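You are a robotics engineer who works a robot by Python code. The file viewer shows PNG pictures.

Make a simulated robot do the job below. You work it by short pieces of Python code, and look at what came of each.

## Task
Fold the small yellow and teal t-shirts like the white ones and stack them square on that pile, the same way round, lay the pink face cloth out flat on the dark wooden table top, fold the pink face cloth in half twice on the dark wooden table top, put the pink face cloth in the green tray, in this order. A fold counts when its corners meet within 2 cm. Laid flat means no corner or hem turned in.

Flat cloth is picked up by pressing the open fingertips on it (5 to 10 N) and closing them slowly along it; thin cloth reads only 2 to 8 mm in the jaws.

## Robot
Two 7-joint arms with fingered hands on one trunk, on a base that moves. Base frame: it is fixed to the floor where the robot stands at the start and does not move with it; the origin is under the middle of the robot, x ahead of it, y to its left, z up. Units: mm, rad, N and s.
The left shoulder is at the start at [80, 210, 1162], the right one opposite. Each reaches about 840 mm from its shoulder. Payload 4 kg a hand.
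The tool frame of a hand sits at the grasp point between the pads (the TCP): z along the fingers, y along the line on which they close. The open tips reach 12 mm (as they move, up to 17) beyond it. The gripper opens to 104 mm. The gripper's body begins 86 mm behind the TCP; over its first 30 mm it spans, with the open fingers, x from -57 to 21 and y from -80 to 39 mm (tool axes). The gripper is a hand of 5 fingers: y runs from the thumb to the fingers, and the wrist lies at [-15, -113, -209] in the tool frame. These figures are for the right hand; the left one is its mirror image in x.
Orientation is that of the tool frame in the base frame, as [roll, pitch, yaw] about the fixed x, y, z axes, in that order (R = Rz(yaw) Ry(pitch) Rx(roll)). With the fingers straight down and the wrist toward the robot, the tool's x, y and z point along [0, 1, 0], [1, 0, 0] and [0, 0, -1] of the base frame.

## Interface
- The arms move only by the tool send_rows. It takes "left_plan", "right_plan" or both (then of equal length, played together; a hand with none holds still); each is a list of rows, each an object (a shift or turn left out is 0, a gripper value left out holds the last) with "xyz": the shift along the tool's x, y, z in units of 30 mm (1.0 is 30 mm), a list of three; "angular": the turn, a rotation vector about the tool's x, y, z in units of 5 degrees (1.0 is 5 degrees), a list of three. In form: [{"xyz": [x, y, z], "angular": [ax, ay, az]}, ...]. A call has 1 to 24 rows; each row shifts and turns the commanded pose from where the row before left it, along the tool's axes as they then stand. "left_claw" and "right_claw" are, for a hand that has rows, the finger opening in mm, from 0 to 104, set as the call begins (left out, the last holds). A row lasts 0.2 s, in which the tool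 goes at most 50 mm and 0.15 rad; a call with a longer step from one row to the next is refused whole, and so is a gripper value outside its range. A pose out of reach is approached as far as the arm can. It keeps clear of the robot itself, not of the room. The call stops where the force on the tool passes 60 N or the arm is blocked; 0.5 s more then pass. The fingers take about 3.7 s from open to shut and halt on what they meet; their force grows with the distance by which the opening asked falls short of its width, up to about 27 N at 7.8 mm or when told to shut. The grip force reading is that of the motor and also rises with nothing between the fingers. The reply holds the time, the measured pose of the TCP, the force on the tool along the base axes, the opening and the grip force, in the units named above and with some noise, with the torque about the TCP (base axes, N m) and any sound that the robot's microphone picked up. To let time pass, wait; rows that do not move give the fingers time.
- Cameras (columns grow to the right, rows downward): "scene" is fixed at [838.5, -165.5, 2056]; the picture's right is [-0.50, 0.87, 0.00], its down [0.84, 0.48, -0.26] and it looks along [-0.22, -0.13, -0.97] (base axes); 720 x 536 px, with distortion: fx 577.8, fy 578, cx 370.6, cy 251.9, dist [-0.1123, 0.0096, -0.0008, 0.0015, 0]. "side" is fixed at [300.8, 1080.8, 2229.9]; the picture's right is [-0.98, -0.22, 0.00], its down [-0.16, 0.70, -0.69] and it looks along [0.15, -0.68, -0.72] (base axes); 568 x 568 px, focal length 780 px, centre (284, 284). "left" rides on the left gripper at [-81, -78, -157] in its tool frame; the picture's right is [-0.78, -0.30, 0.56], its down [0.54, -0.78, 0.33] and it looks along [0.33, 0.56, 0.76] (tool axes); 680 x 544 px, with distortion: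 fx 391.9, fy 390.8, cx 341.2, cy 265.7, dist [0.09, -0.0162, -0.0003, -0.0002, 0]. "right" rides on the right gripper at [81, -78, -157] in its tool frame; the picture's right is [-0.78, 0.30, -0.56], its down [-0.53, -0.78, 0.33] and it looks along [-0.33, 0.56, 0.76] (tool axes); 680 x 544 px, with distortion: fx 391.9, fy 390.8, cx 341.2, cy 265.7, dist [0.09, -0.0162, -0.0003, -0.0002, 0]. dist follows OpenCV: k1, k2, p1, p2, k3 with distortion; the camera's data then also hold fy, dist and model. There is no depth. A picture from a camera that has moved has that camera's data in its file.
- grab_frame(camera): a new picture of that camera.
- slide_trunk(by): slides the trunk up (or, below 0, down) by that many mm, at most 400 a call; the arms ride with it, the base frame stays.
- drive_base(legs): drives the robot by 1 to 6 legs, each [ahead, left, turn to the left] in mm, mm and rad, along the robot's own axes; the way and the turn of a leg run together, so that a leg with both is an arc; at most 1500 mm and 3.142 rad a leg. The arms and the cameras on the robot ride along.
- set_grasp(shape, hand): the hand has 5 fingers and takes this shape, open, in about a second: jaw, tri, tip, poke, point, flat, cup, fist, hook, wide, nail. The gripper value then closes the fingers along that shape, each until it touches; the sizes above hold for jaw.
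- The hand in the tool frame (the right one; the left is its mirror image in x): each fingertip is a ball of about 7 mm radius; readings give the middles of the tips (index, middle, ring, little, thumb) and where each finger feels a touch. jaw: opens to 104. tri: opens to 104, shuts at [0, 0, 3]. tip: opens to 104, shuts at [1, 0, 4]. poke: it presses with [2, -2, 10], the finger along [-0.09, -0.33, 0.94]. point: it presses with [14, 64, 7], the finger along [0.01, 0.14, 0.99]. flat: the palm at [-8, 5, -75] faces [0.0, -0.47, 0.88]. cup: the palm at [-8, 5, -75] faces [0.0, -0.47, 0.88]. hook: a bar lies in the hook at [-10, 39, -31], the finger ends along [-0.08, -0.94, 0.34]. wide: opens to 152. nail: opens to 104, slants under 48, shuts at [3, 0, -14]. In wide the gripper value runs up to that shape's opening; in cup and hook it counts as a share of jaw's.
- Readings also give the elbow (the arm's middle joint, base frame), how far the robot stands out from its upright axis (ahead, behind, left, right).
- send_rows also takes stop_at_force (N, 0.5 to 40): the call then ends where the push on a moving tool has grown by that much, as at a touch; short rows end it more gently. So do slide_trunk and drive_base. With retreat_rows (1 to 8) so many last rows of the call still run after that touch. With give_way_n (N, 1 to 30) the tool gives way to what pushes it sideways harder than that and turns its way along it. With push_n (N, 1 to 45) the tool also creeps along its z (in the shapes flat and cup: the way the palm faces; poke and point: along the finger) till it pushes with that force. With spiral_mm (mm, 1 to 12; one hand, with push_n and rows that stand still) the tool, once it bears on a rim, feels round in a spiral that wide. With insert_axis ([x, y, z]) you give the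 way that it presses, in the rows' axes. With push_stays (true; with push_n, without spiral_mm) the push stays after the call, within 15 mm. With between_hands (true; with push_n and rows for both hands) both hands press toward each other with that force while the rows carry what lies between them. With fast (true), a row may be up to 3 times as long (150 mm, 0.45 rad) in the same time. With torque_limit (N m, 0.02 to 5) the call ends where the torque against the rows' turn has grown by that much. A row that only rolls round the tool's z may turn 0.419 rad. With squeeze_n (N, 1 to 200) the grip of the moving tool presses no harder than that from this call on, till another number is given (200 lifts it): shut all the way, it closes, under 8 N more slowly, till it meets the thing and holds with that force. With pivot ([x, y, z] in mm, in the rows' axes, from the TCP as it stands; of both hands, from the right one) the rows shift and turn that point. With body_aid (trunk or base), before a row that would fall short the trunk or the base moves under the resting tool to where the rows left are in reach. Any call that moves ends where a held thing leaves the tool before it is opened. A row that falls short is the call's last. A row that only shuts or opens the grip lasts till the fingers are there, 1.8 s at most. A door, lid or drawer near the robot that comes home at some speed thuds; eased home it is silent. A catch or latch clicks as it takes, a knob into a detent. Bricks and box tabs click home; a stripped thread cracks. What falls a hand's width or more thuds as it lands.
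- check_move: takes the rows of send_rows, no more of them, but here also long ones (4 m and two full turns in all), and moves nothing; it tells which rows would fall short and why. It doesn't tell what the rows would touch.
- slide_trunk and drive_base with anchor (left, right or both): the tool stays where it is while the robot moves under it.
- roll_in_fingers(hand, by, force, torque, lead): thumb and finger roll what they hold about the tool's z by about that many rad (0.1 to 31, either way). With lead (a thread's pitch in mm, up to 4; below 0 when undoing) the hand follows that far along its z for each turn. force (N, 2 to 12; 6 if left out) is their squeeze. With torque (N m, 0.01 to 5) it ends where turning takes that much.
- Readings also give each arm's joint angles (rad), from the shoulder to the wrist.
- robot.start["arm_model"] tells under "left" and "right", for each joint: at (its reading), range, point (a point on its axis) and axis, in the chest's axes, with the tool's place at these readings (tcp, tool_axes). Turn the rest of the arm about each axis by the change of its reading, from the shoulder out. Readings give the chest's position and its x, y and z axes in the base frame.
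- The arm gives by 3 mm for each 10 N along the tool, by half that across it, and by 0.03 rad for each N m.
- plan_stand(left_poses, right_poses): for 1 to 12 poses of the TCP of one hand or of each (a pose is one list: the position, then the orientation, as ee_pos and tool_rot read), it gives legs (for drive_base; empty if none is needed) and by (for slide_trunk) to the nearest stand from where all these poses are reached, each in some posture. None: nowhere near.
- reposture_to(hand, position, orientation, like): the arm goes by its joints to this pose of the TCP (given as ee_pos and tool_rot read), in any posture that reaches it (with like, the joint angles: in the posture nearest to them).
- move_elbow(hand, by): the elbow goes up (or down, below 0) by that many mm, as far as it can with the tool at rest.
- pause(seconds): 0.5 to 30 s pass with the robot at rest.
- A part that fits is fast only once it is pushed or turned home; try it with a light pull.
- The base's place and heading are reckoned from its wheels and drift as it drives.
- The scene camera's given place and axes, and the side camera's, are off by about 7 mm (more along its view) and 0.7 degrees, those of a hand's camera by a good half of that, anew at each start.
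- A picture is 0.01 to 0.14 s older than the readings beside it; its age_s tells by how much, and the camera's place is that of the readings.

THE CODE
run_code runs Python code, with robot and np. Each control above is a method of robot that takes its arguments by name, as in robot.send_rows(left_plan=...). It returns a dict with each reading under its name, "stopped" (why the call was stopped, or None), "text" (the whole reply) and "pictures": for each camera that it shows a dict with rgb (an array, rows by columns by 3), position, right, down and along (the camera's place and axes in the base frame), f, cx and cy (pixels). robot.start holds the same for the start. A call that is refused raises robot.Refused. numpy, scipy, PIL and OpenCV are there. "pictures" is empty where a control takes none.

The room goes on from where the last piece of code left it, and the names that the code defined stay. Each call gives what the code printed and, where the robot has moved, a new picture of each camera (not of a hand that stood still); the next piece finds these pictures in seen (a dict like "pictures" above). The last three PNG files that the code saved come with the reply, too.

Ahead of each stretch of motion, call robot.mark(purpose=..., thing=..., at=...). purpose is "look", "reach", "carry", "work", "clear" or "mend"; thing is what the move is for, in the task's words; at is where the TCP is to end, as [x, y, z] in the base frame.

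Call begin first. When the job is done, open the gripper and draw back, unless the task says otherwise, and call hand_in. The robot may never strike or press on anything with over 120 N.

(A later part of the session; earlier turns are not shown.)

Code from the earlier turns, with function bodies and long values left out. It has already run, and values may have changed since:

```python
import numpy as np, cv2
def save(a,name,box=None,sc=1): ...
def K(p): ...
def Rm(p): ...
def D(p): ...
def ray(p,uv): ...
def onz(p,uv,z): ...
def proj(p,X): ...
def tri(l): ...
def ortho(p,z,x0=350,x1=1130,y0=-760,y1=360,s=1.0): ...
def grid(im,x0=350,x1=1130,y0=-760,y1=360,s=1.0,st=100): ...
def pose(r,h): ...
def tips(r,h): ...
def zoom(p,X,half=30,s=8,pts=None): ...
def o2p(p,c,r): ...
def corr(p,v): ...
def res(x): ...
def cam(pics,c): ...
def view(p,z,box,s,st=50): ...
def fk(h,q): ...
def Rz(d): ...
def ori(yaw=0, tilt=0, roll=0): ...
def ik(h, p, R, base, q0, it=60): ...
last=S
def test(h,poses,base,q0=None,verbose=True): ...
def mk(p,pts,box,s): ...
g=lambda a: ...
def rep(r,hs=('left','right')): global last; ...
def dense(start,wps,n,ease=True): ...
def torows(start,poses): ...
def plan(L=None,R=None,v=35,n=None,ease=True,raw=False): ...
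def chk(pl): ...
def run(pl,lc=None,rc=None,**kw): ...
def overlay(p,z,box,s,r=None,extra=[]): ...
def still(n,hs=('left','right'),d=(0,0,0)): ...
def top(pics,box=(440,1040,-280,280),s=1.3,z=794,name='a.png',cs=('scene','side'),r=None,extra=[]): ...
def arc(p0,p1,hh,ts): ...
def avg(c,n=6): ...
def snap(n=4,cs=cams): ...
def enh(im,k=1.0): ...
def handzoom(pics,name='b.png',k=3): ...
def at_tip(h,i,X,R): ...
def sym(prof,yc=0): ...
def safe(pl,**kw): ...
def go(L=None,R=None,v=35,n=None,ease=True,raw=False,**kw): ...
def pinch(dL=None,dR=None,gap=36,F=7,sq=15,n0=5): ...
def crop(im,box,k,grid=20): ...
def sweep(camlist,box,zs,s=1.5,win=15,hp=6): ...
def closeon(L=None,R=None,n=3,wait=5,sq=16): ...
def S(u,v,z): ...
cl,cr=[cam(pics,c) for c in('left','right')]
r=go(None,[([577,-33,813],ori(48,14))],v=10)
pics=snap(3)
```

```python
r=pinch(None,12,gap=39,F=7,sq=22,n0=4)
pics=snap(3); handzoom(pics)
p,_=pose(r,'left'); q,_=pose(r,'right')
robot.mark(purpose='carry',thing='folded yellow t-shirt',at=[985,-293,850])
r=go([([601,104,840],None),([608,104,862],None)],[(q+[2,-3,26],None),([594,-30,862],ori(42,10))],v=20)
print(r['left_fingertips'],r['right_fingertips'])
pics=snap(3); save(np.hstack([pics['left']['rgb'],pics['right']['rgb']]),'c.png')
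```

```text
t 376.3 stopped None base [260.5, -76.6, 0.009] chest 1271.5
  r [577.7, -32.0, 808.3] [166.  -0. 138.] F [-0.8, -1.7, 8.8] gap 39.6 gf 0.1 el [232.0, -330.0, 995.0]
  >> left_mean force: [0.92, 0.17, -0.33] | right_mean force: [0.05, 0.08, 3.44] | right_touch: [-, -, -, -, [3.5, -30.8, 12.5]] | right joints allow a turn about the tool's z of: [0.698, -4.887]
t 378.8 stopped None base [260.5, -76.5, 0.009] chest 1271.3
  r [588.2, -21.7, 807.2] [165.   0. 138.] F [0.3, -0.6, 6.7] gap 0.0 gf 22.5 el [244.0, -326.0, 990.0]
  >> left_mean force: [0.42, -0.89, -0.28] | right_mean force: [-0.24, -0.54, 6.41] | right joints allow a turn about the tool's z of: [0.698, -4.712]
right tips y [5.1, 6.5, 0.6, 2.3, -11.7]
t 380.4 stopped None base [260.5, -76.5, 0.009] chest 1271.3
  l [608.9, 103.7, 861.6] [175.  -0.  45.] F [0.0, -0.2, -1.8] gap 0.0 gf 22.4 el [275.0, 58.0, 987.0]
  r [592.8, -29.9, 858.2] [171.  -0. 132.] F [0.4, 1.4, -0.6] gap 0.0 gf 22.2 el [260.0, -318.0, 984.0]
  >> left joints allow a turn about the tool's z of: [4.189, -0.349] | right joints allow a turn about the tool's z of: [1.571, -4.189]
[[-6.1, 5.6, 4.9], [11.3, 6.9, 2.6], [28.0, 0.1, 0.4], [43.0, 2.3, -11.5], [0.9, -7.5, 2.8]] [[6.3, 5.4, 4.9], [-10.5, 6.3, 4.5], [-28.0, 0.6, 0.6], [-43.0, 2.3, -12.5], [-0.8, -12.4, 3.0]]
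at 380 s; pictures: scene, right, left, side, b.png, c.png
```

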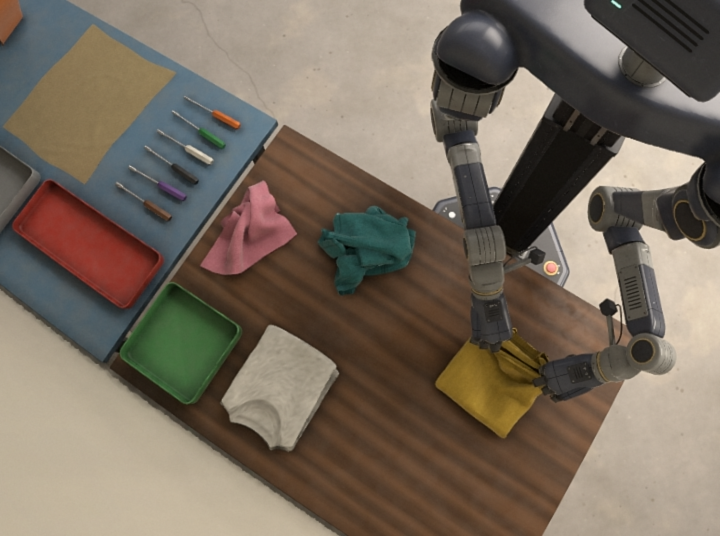

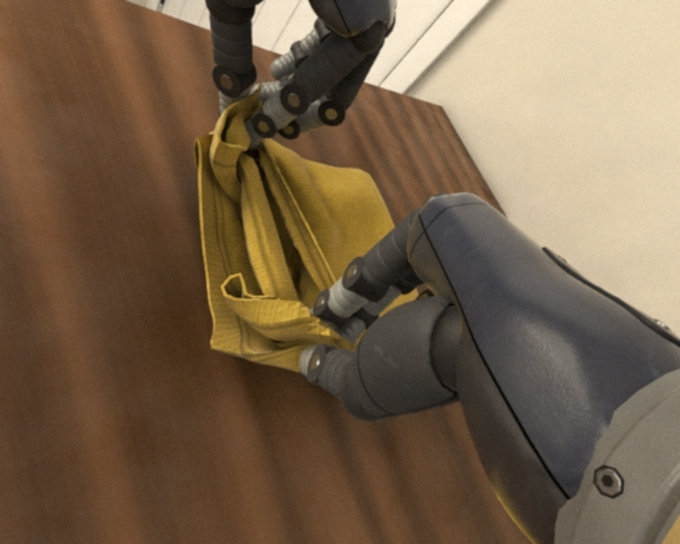

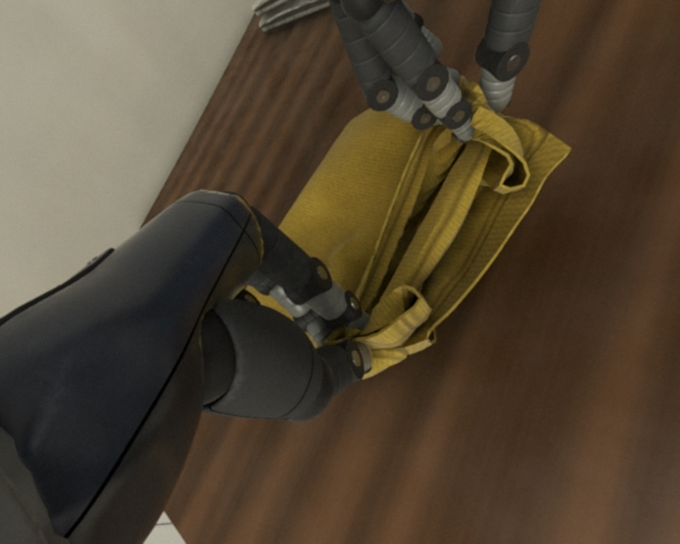

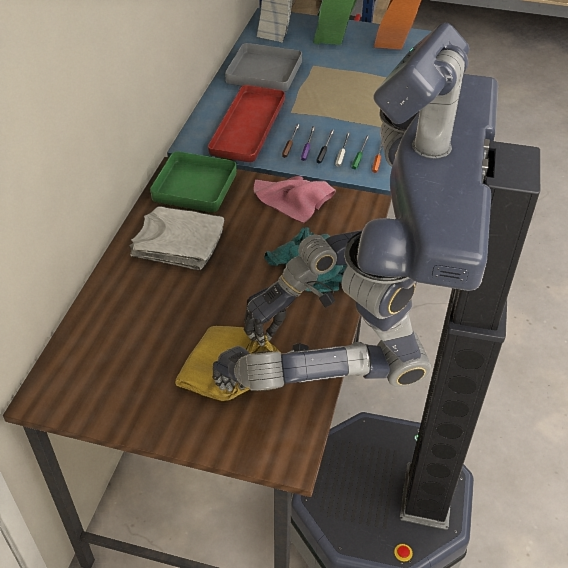

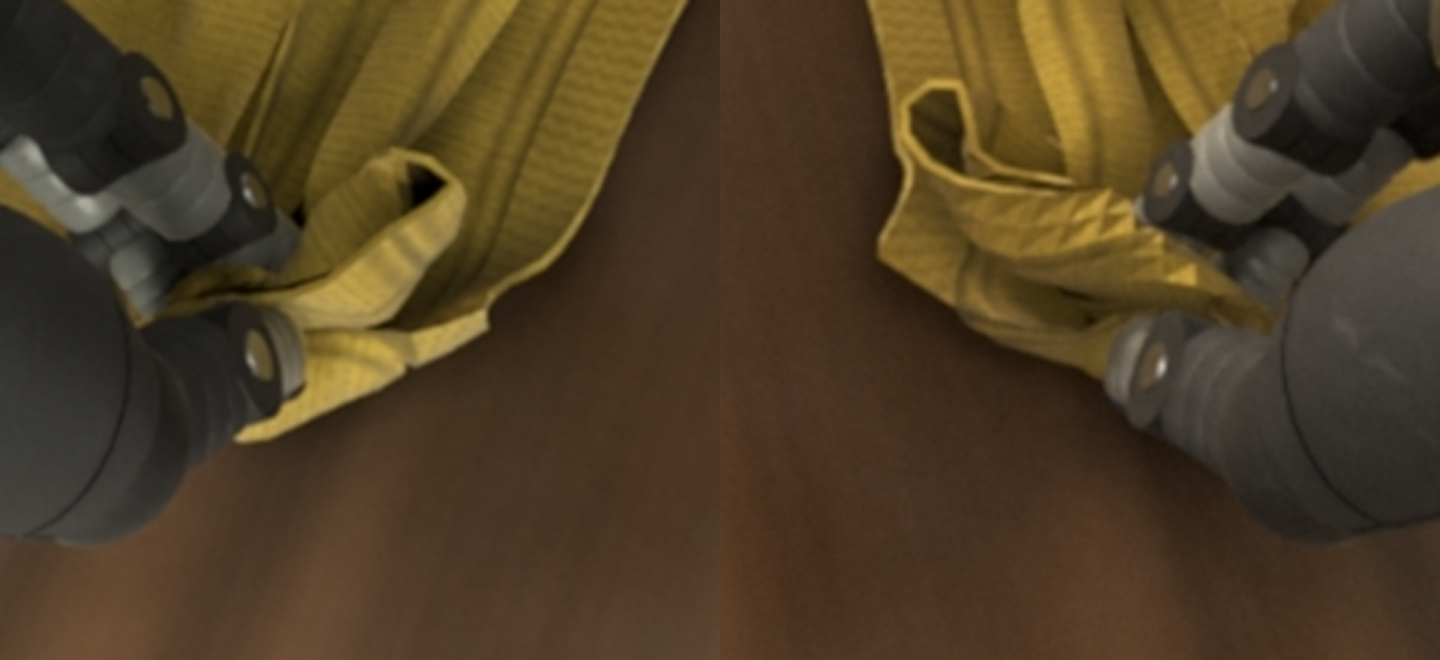

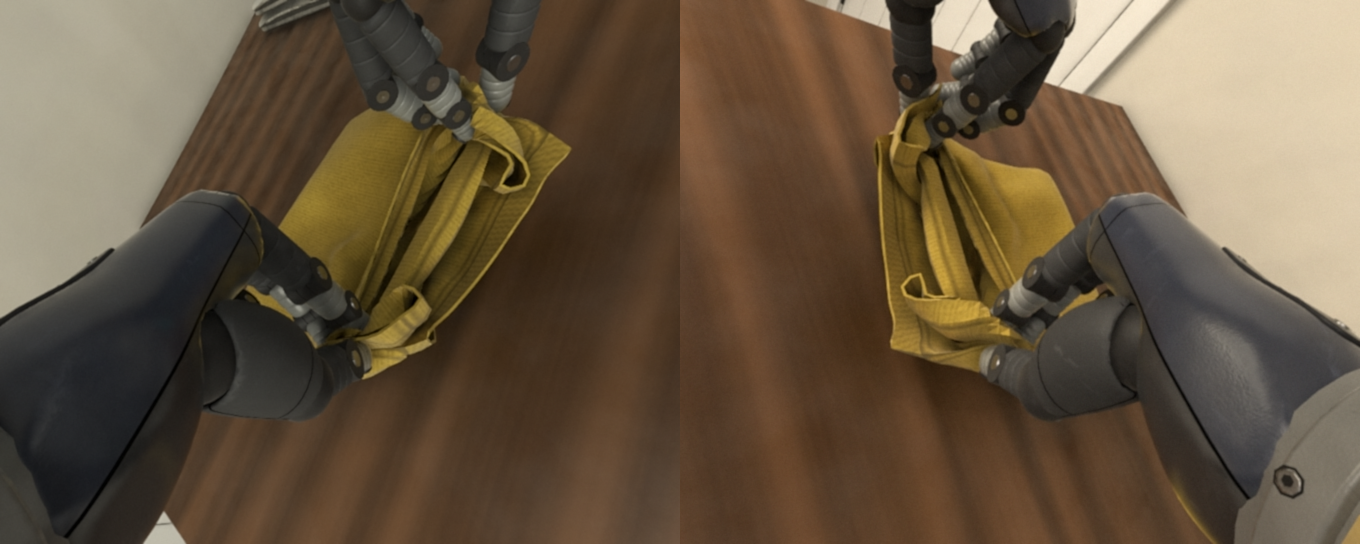

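```python
Lw=[([655,100,935],ori(-44,5)),([720,92,1005],ori(-43,4)),([728,55,1048],ori(-42,3)),([724,-37,1056],ori(-42,3))]
Rw=[([643,-35,935],ori(42,8)),([712,-45,1005],ori(42,6)),([724,-83,1048],ori(42,4)),([724,-175,1056],ori(42,3))]
r=go(Lw,Rw,v=30)
print(r['left_fingertips'],r['right_fingertips'])
pics=snap(3); save(np.hstack([pics['left']['rgb'],pics['right']['rgb']]),'c.png')
```

```text
t 384.8 stopped None base [260.5, -76.5, 0.009] chest 1271.6
  l [725.1, -36.1, 1055.7] [177.   0.  48.] F [-0.2, -0.9, 0.2] gap 0.0 gf 21.7 el [509.0, 206.0, 1034.0]
  r [724.0, -176.2, 1055.8] [177.   0. 132.] F [0.0, 0.4, 0.4] gap 0.0 gf 22.1 el [480.0, -300.0, 1005.1]
  >> left joints allow a turn about the tool's z of: [3.316, -0.873] | right joints allow a turn about the tool's z of: [4.014, -3.316]
[[-7.4, 5.9, 5.3], [11.8, 7.6, 2.7], [28.0, 0.1, 0.4], [43.0, 2.3, -11.5], [2.7, -4.9, 2.7]] [[6.3, 5.4, 4.9], [-10.5, 6.3, 4.5], [-28.0, 0.6, 0.6], [-43.0, 2.3, -12.5], [-0.8, -12.4, 3.0]]
at 385 s; pictures: scene, right, left, side, c.png
```

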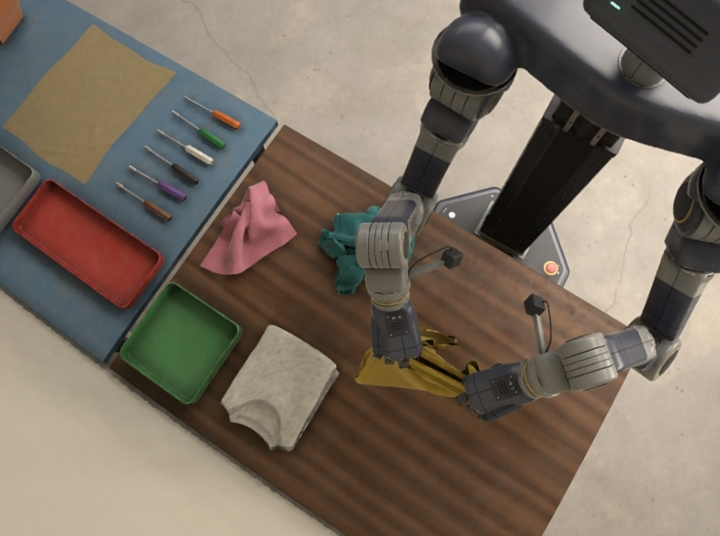

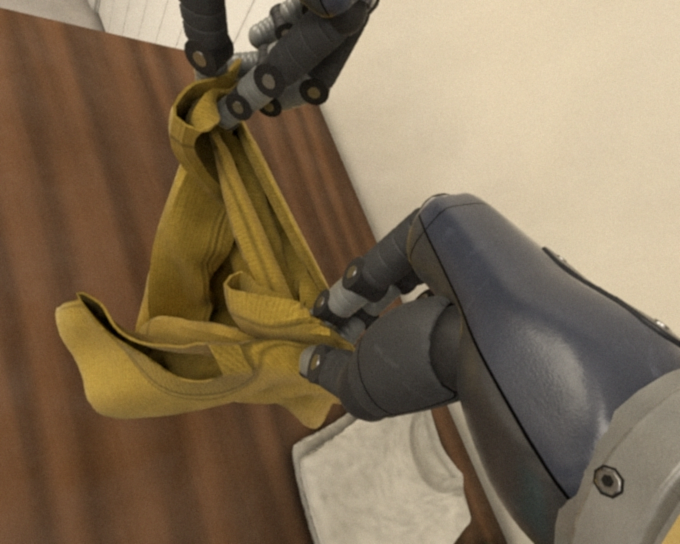

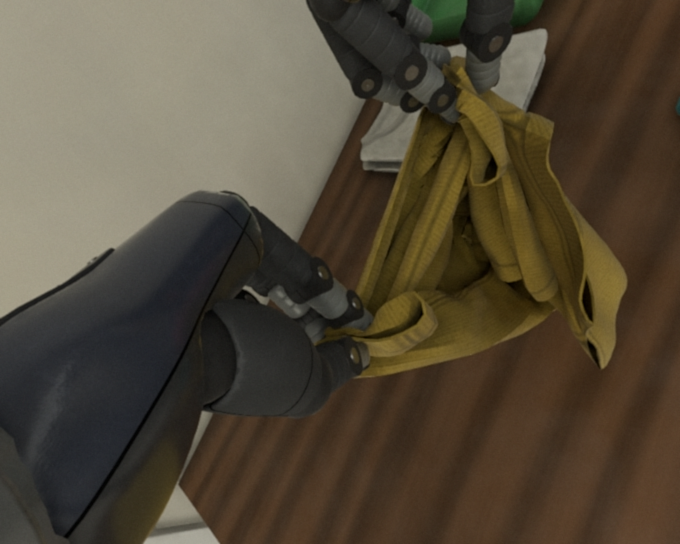

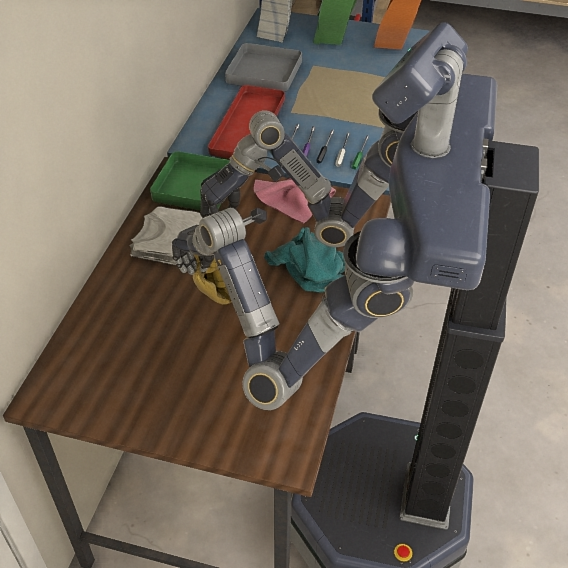

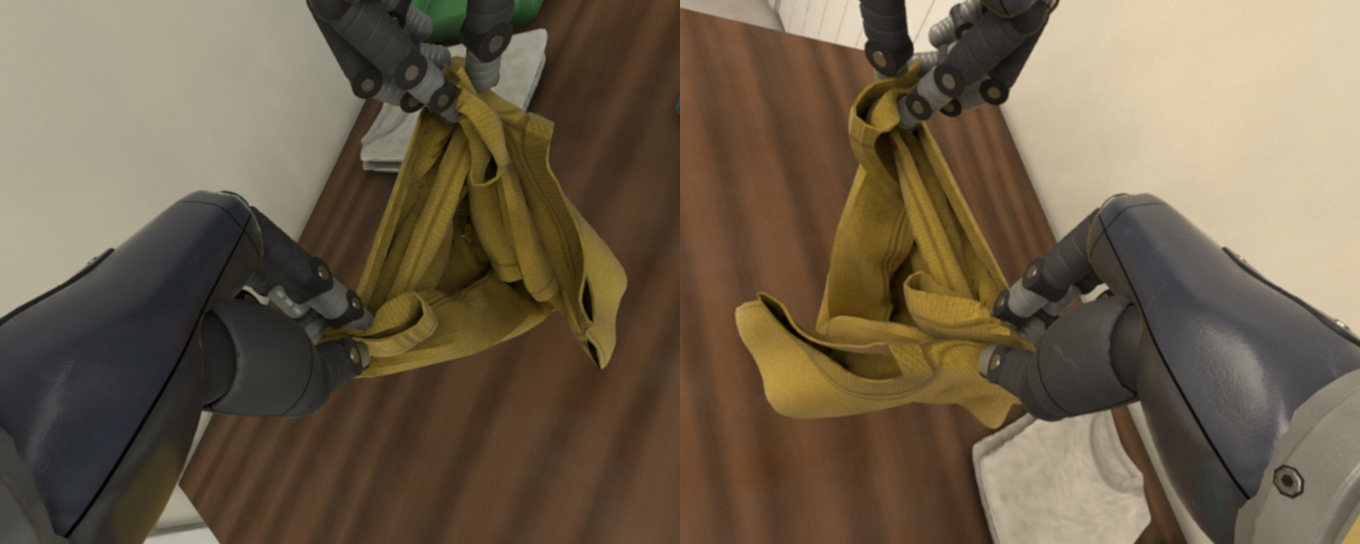

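```python
pics=snap(6)
save(np.hstack([crop(pics['left']['rgb'],(330,40,650,400),2.7),crop(pics['right']['rgb'],(40,80,360,440),2.7)]),'a.png')
save(np.hstack([crop(pics['scene']['rgb'],(340,300,490,420),6),crop(pics['side']['rgb'],(160,220,260,320),7.2)]),'b.png')
```

```text
at 385 s; pictures: a.png, b.png
```

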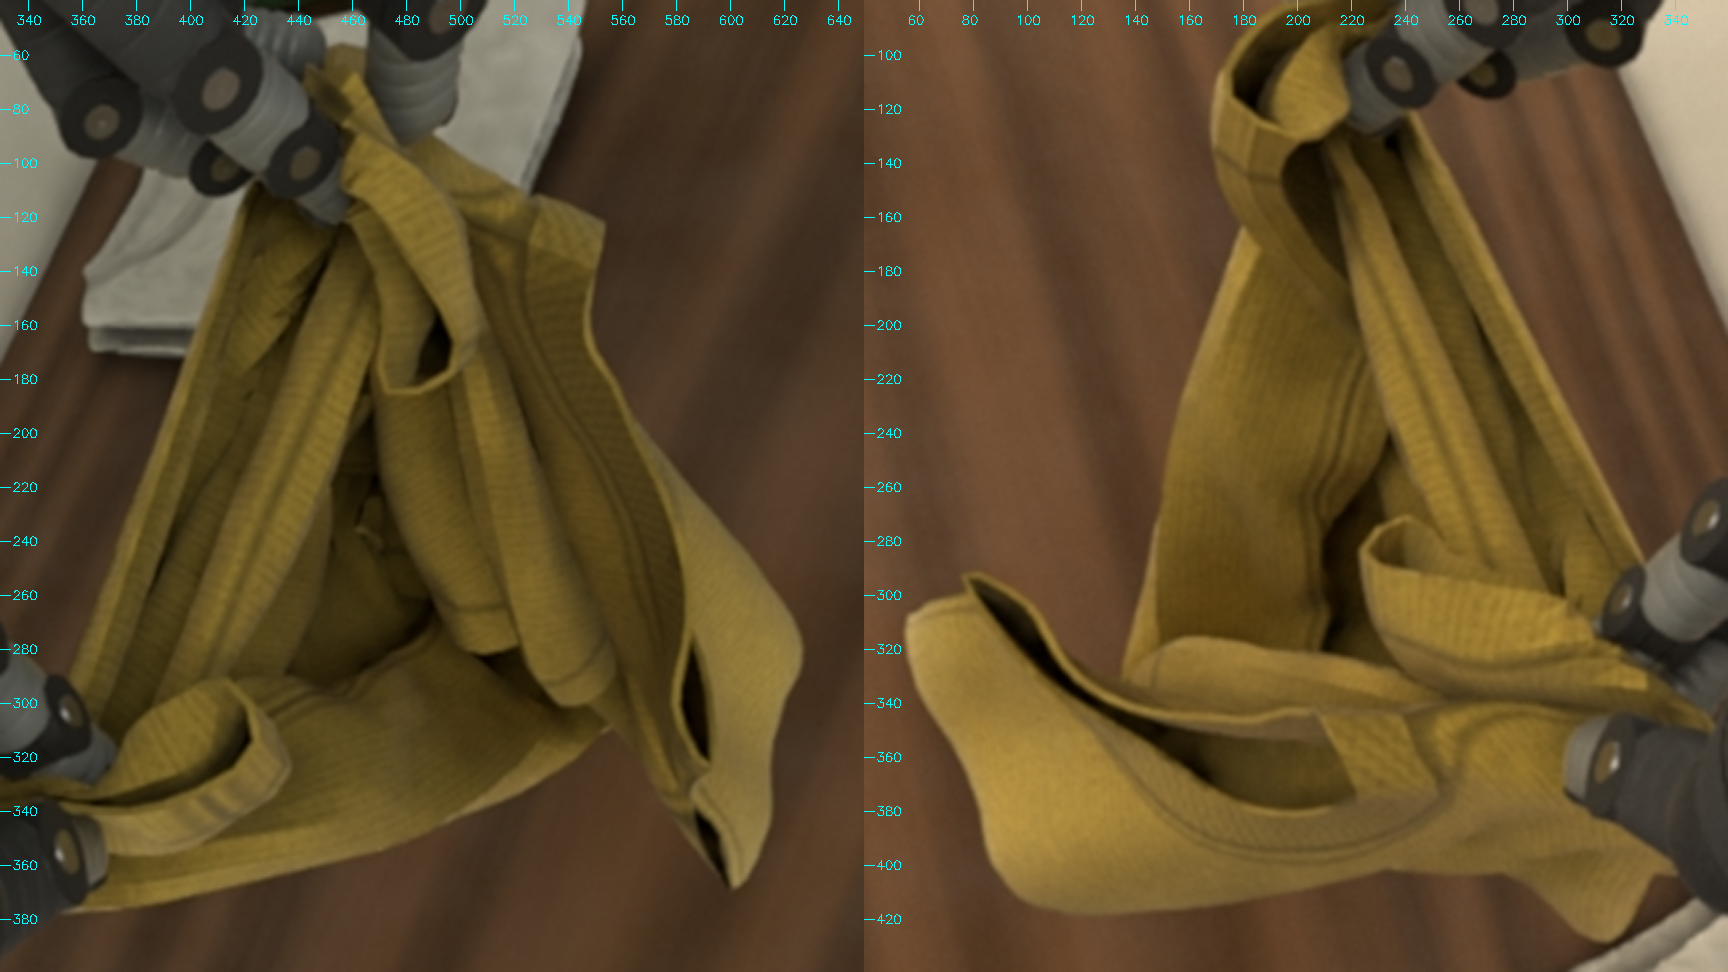

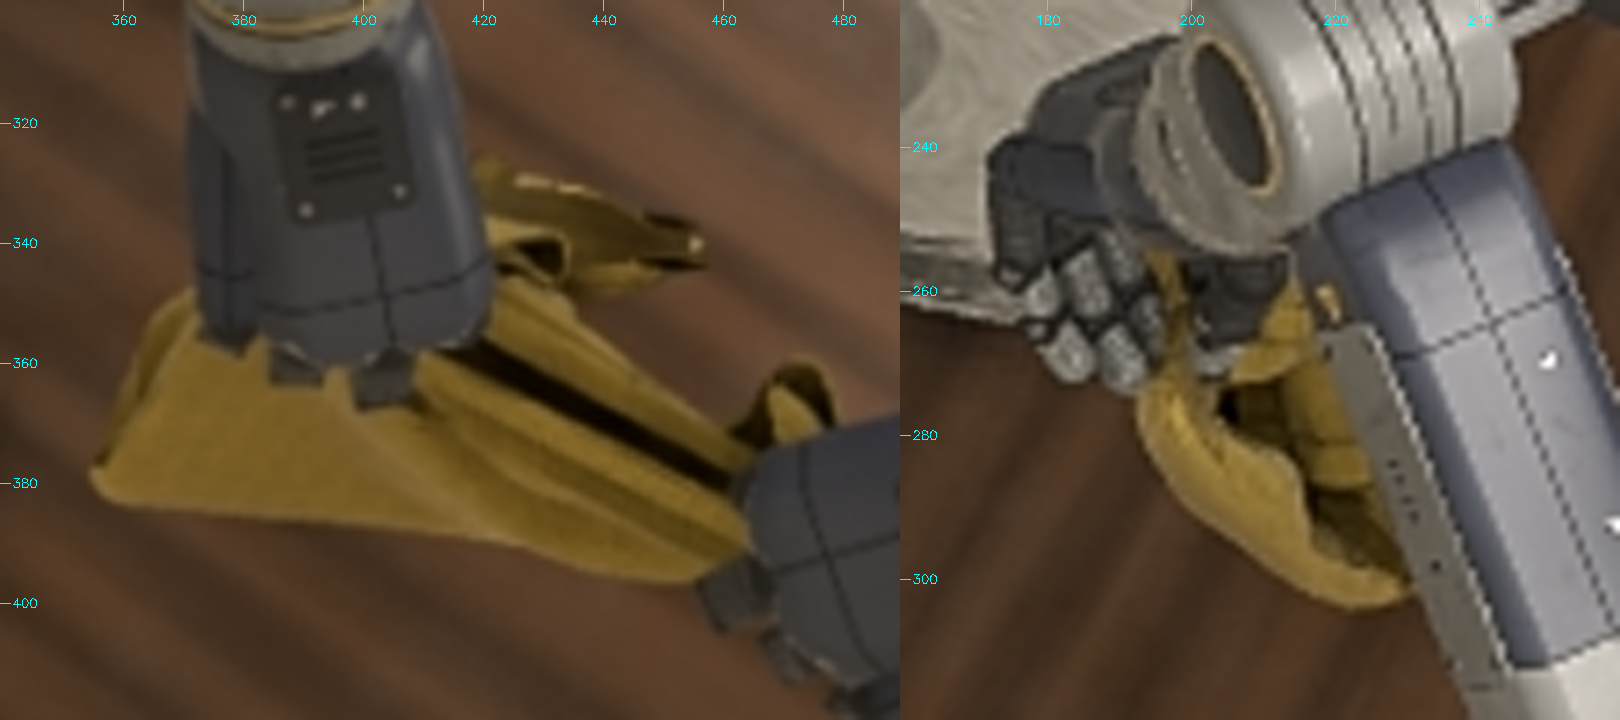

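```python
cl,cr,cs_,cd=[cam(pics,c) for c in('left','right','scene','side')]
print('L shoulder',tri([(cl,(601,368)),(cr,(77,293)),(cs_,(457,343))]))
print('L tip',tri([(cl,(590,325)),(cr,(56,310))]))
print('R tip',tri([(cl,(553,122)),(cr,(222,372))]))
print('R fold',tri([(cr,(315,428)),(cs_,(355,380))]))
print('L fold',tri([(cl,(556,309)),(cr,(136,328))]))
print('bulge',tri([(cl,(626,280)),(cr,(98,412))]))
```

```text
L shoulder (array([653.1, -84.7, 912. ]), [6.0, 5.7, 4.2])
L tip (array([648.4, -99.3, 942.7]), [6.4, 6.4])
R tip (array([ 680.1, -171.2, 1033.4]), [0.8, 0.8])
R fold (array([ 812. , -239.1,  869.8]), [10.3, 10.3])
L fold (array([ 685.8, -114.2,  897.7]), [1.7, 1.7])
bulge (array([ 657.2, -158.2,  859.6]), [0.6, 0.6])
at 385 s; pictures: none, as the robot has not moved
```

```python
robot.mark(purpose='mend',thing='yellow t-shirt left shoulder',at=[915,-10,825])
prof=[(668,70,1040,42,3),(640,70,1000,42,3),(675,70,955,42,3),(750,70,905,42,3),(830,70,862,42,3),(915,70,832,42,3)]
Lw,Rw=sym(prof,-82)
r=go(Lw,Rw,v=28)
pics=snap(4); save(np.hstack([pics['left']['rgb'],pics['right']['rgb']]),'c.png'); top(pics,box=(560,1000,-260,120),s=2,z=805)
```

```text
t 389.7 stopped None base [260.5, -76.5, 0.009] chest 1271.1
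  l [915.0, -12.7, 832.9] [177.   0.  48.] F [-0.7, -0.2, 0.1] gap 0.0 gf 21.7 el [547.0, 179.0, 1058.0]
  r [915.4, -151.1, 831.8] [177.  -0. 132.] F [-0.7, 2.2, -1.5] gap 0.0 gf 22.2 el [532.0, -288.0, 1038.0]
  >> left joints allow a turn about the tool's z of: [0.524, -1.745] | right joints allow a turn about the tool's z of: [1.92, -0.524]
at 390 s; pictures: scene, right, left, side, c.png, a.png
```

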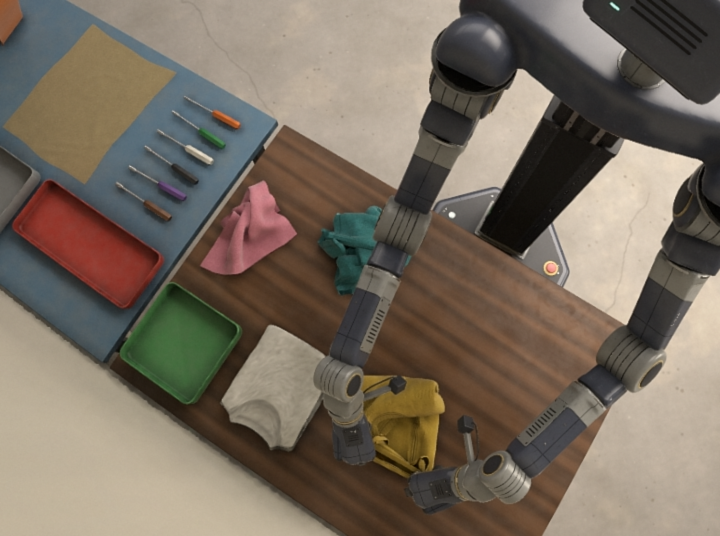

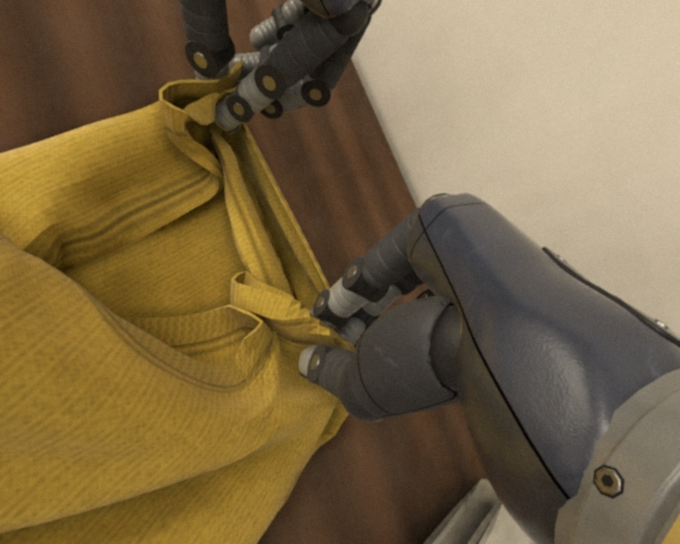

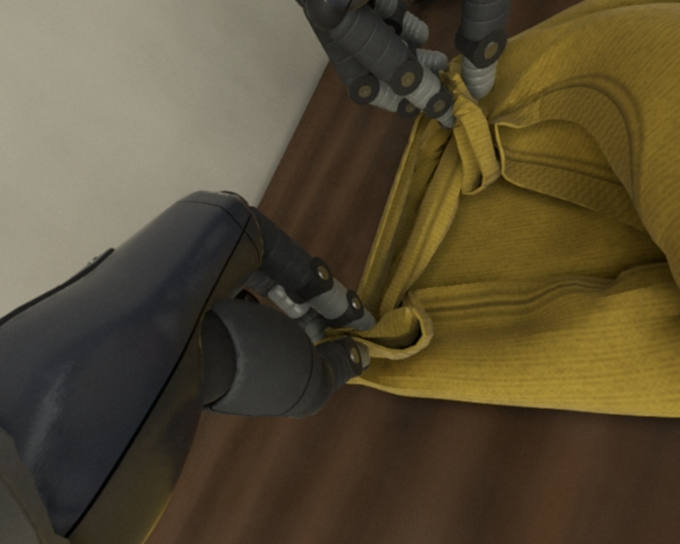

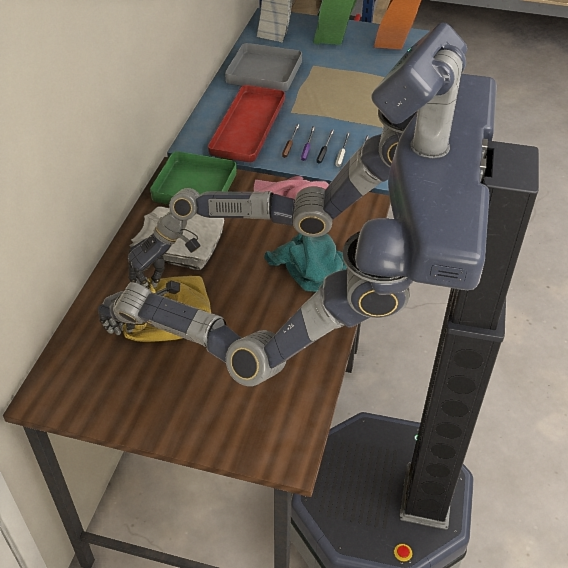

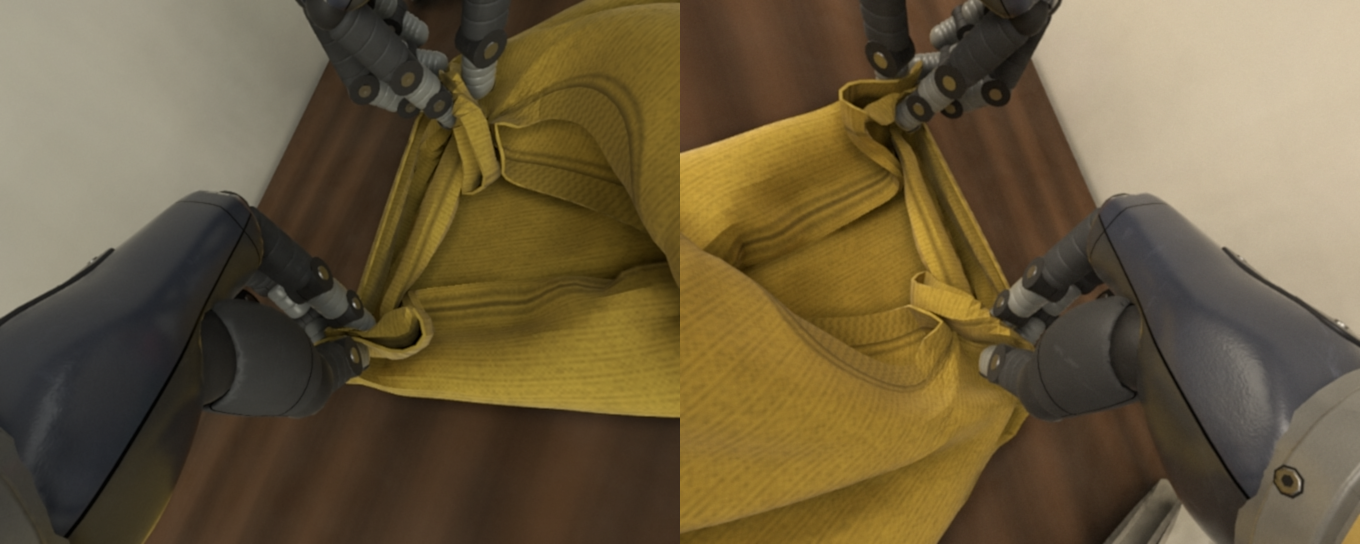

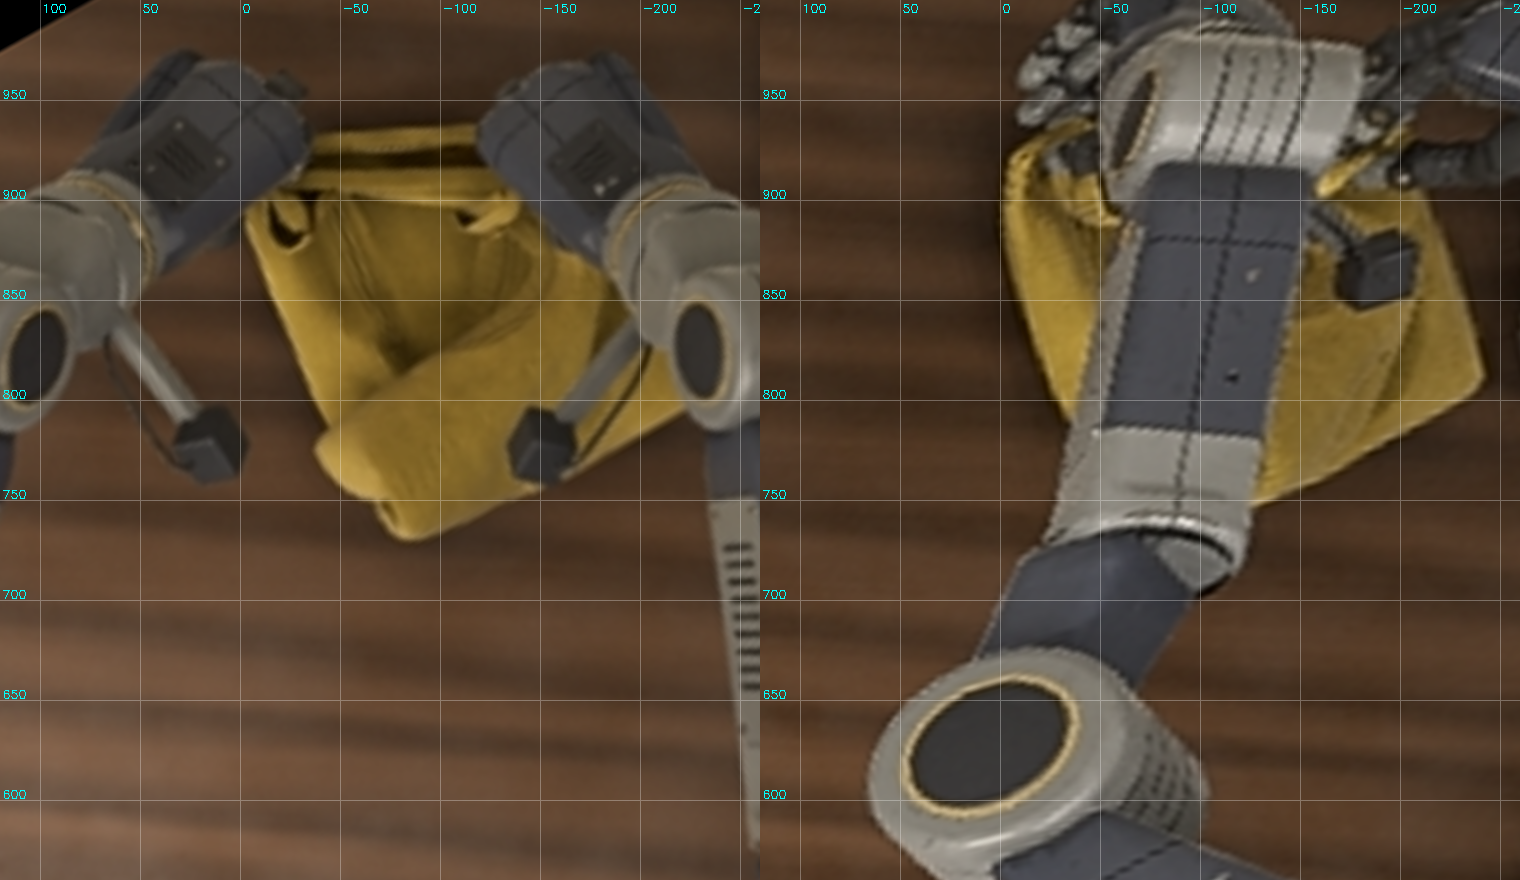

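```python
r=robot.drive_base(legs=[[58,6,0]],anchor='left'); rep(r)
pics=snap(4); save(np.hstack([pics['left']['rgb'],pics['right']['rgb']]),'c.png'); top(pics,box=(660,1040,-280,80),s=2.2,z=810)
```

```text
t 391.9 stopped None base [317.0, -71.7, 0.008] chest 1271.3
  l [912.9, -12.1, 832.9] [177.   0.  48.] F [1.3, 0.5, -0.7] gap 0.0 gf 21.7 el [554.0, 203.0, 1023.0]
  r [970.9, -144.2, 832.0] [177.  -0. 132.] F [-1.1, 1.0, 0.4] gap 0.0 gf 21.7 el [588.0, -281.0, 1038.0]
at 392 s; pictures: scene, right, side, c.png, a.png
```

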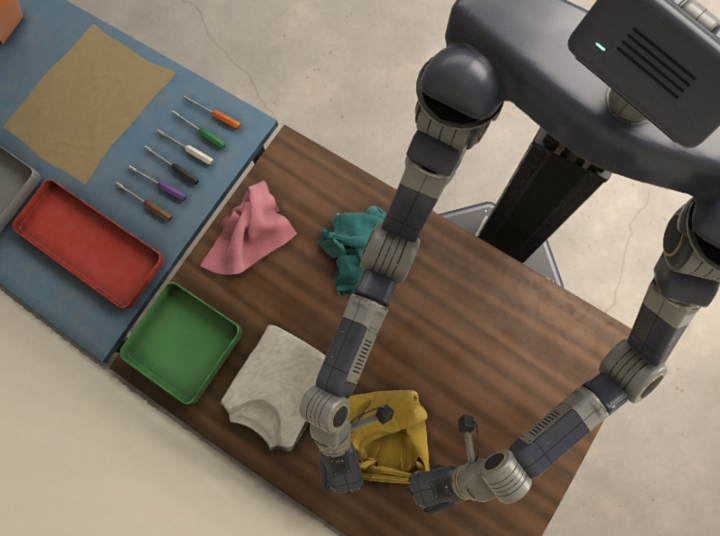

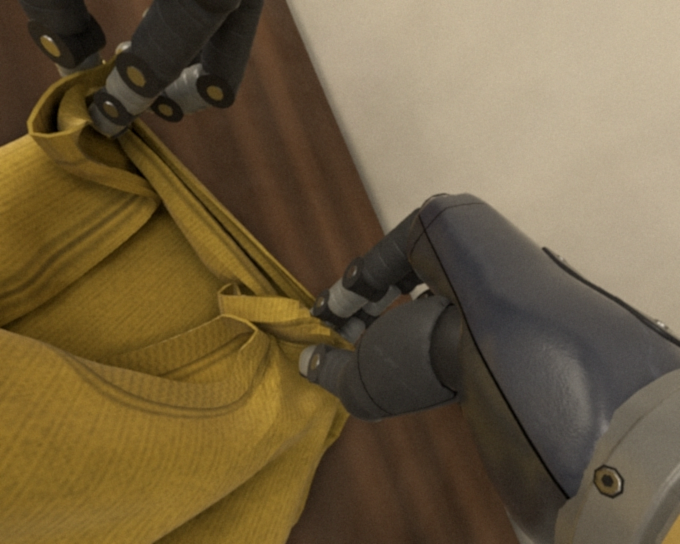

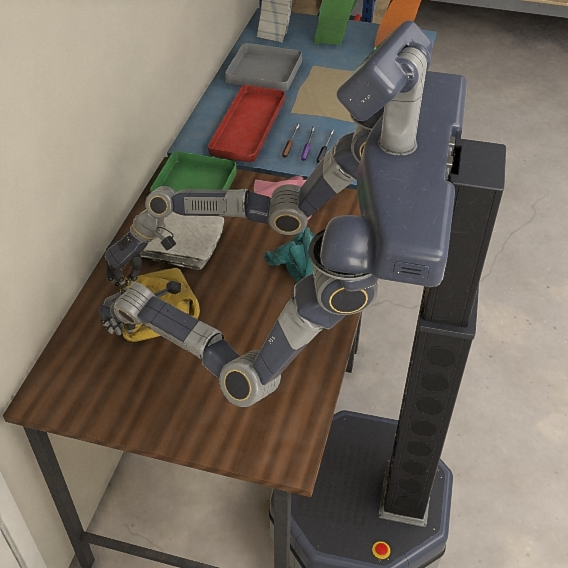

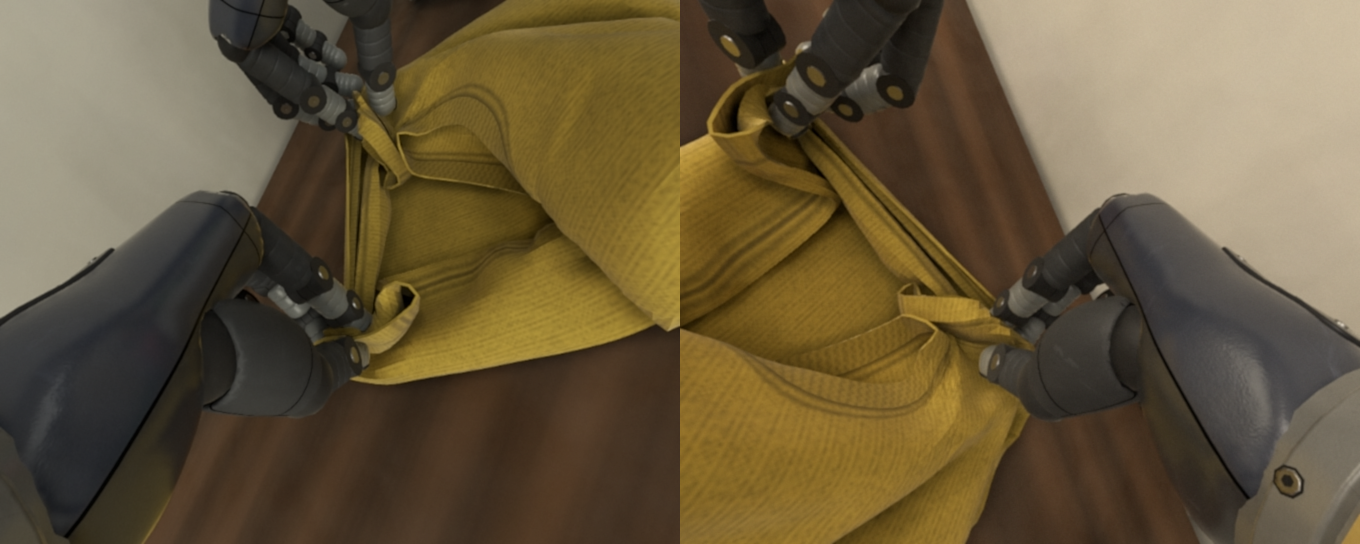

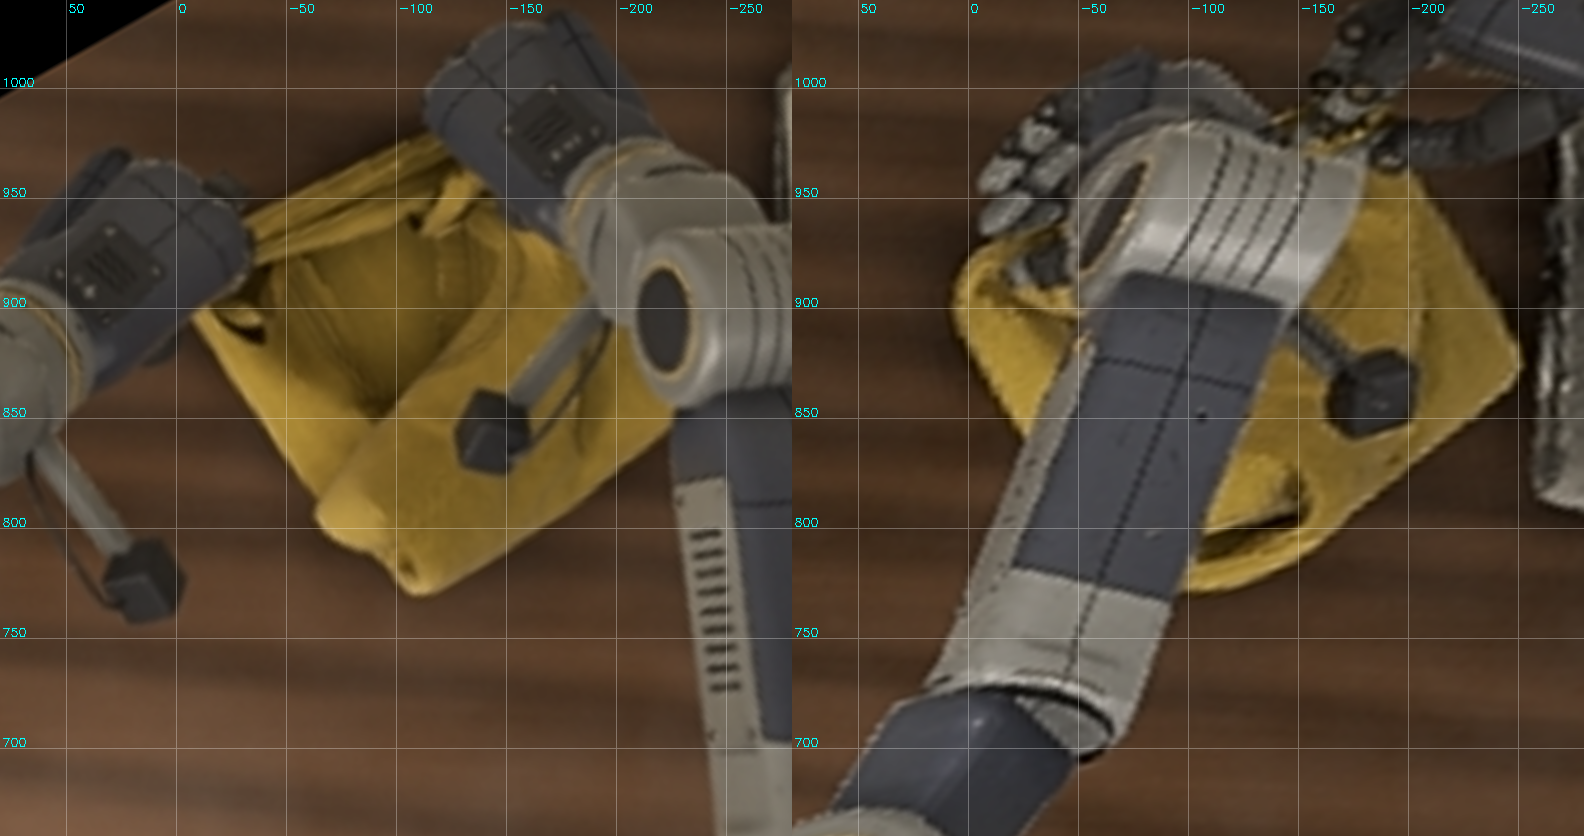

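```python
r=go([([916,-10,814],ori(-40,0))],None,v=12)
r=go([([924,-6,813],None)],None,n=8,ease=False,lc=42)
r=go([([926,0,850],None),([870,-10,905],ori(-45,0)),([815,-35,905],ori(-52,0))],None,v=28)
pics=snap(5); save(np.hstack([pics['left']['rgb'],pics['right']['rgb']]),'c.png'); top(pics,box=(700,1020,-260,60),s=2.4,z=830,cs=('scene','left'))
```

```text
t 392.7 stopped None base [317.0, -71.8, 0.008] chest 1271.3
  l [917.0, -10.5, 814.1] [-180.    0.   50.] F [0.0, -0.5, 1.6] gap 0.0 gf 22.3 el [562.0, 197.0, 1027.0]
  >> left joints allow a turn about the tool's z of: [0.873, -1.92]
t 394.8 stopped None base [317.0, -71.8, 0.008] chest 1271.3
  l [923.5, -5.2, 813.2] [180.   0.  50.] F [-0.4, -0.9, -0.7] gap 41.4 gf 0.1 el [567.0, 198.0, 1030.0]
  >> left joints allow a turn about the tool's z of: [0.873, -1.92]
t 397.3 stopped None base [317.0, -71.8, 0.008] chest 1270.8
  l [814.4, -35.6, 904.1] [-180.   -0.   38.] F [1.2, 0.1, 0.5] gap 41.7 gf 0.1 el [516.0, 211.0, 1005.0]
  >> left joints allow a turn about the tool's z of: [2.618, -2.094]
at 397 s; pictures: scene, left, side, c.png, a.png
```

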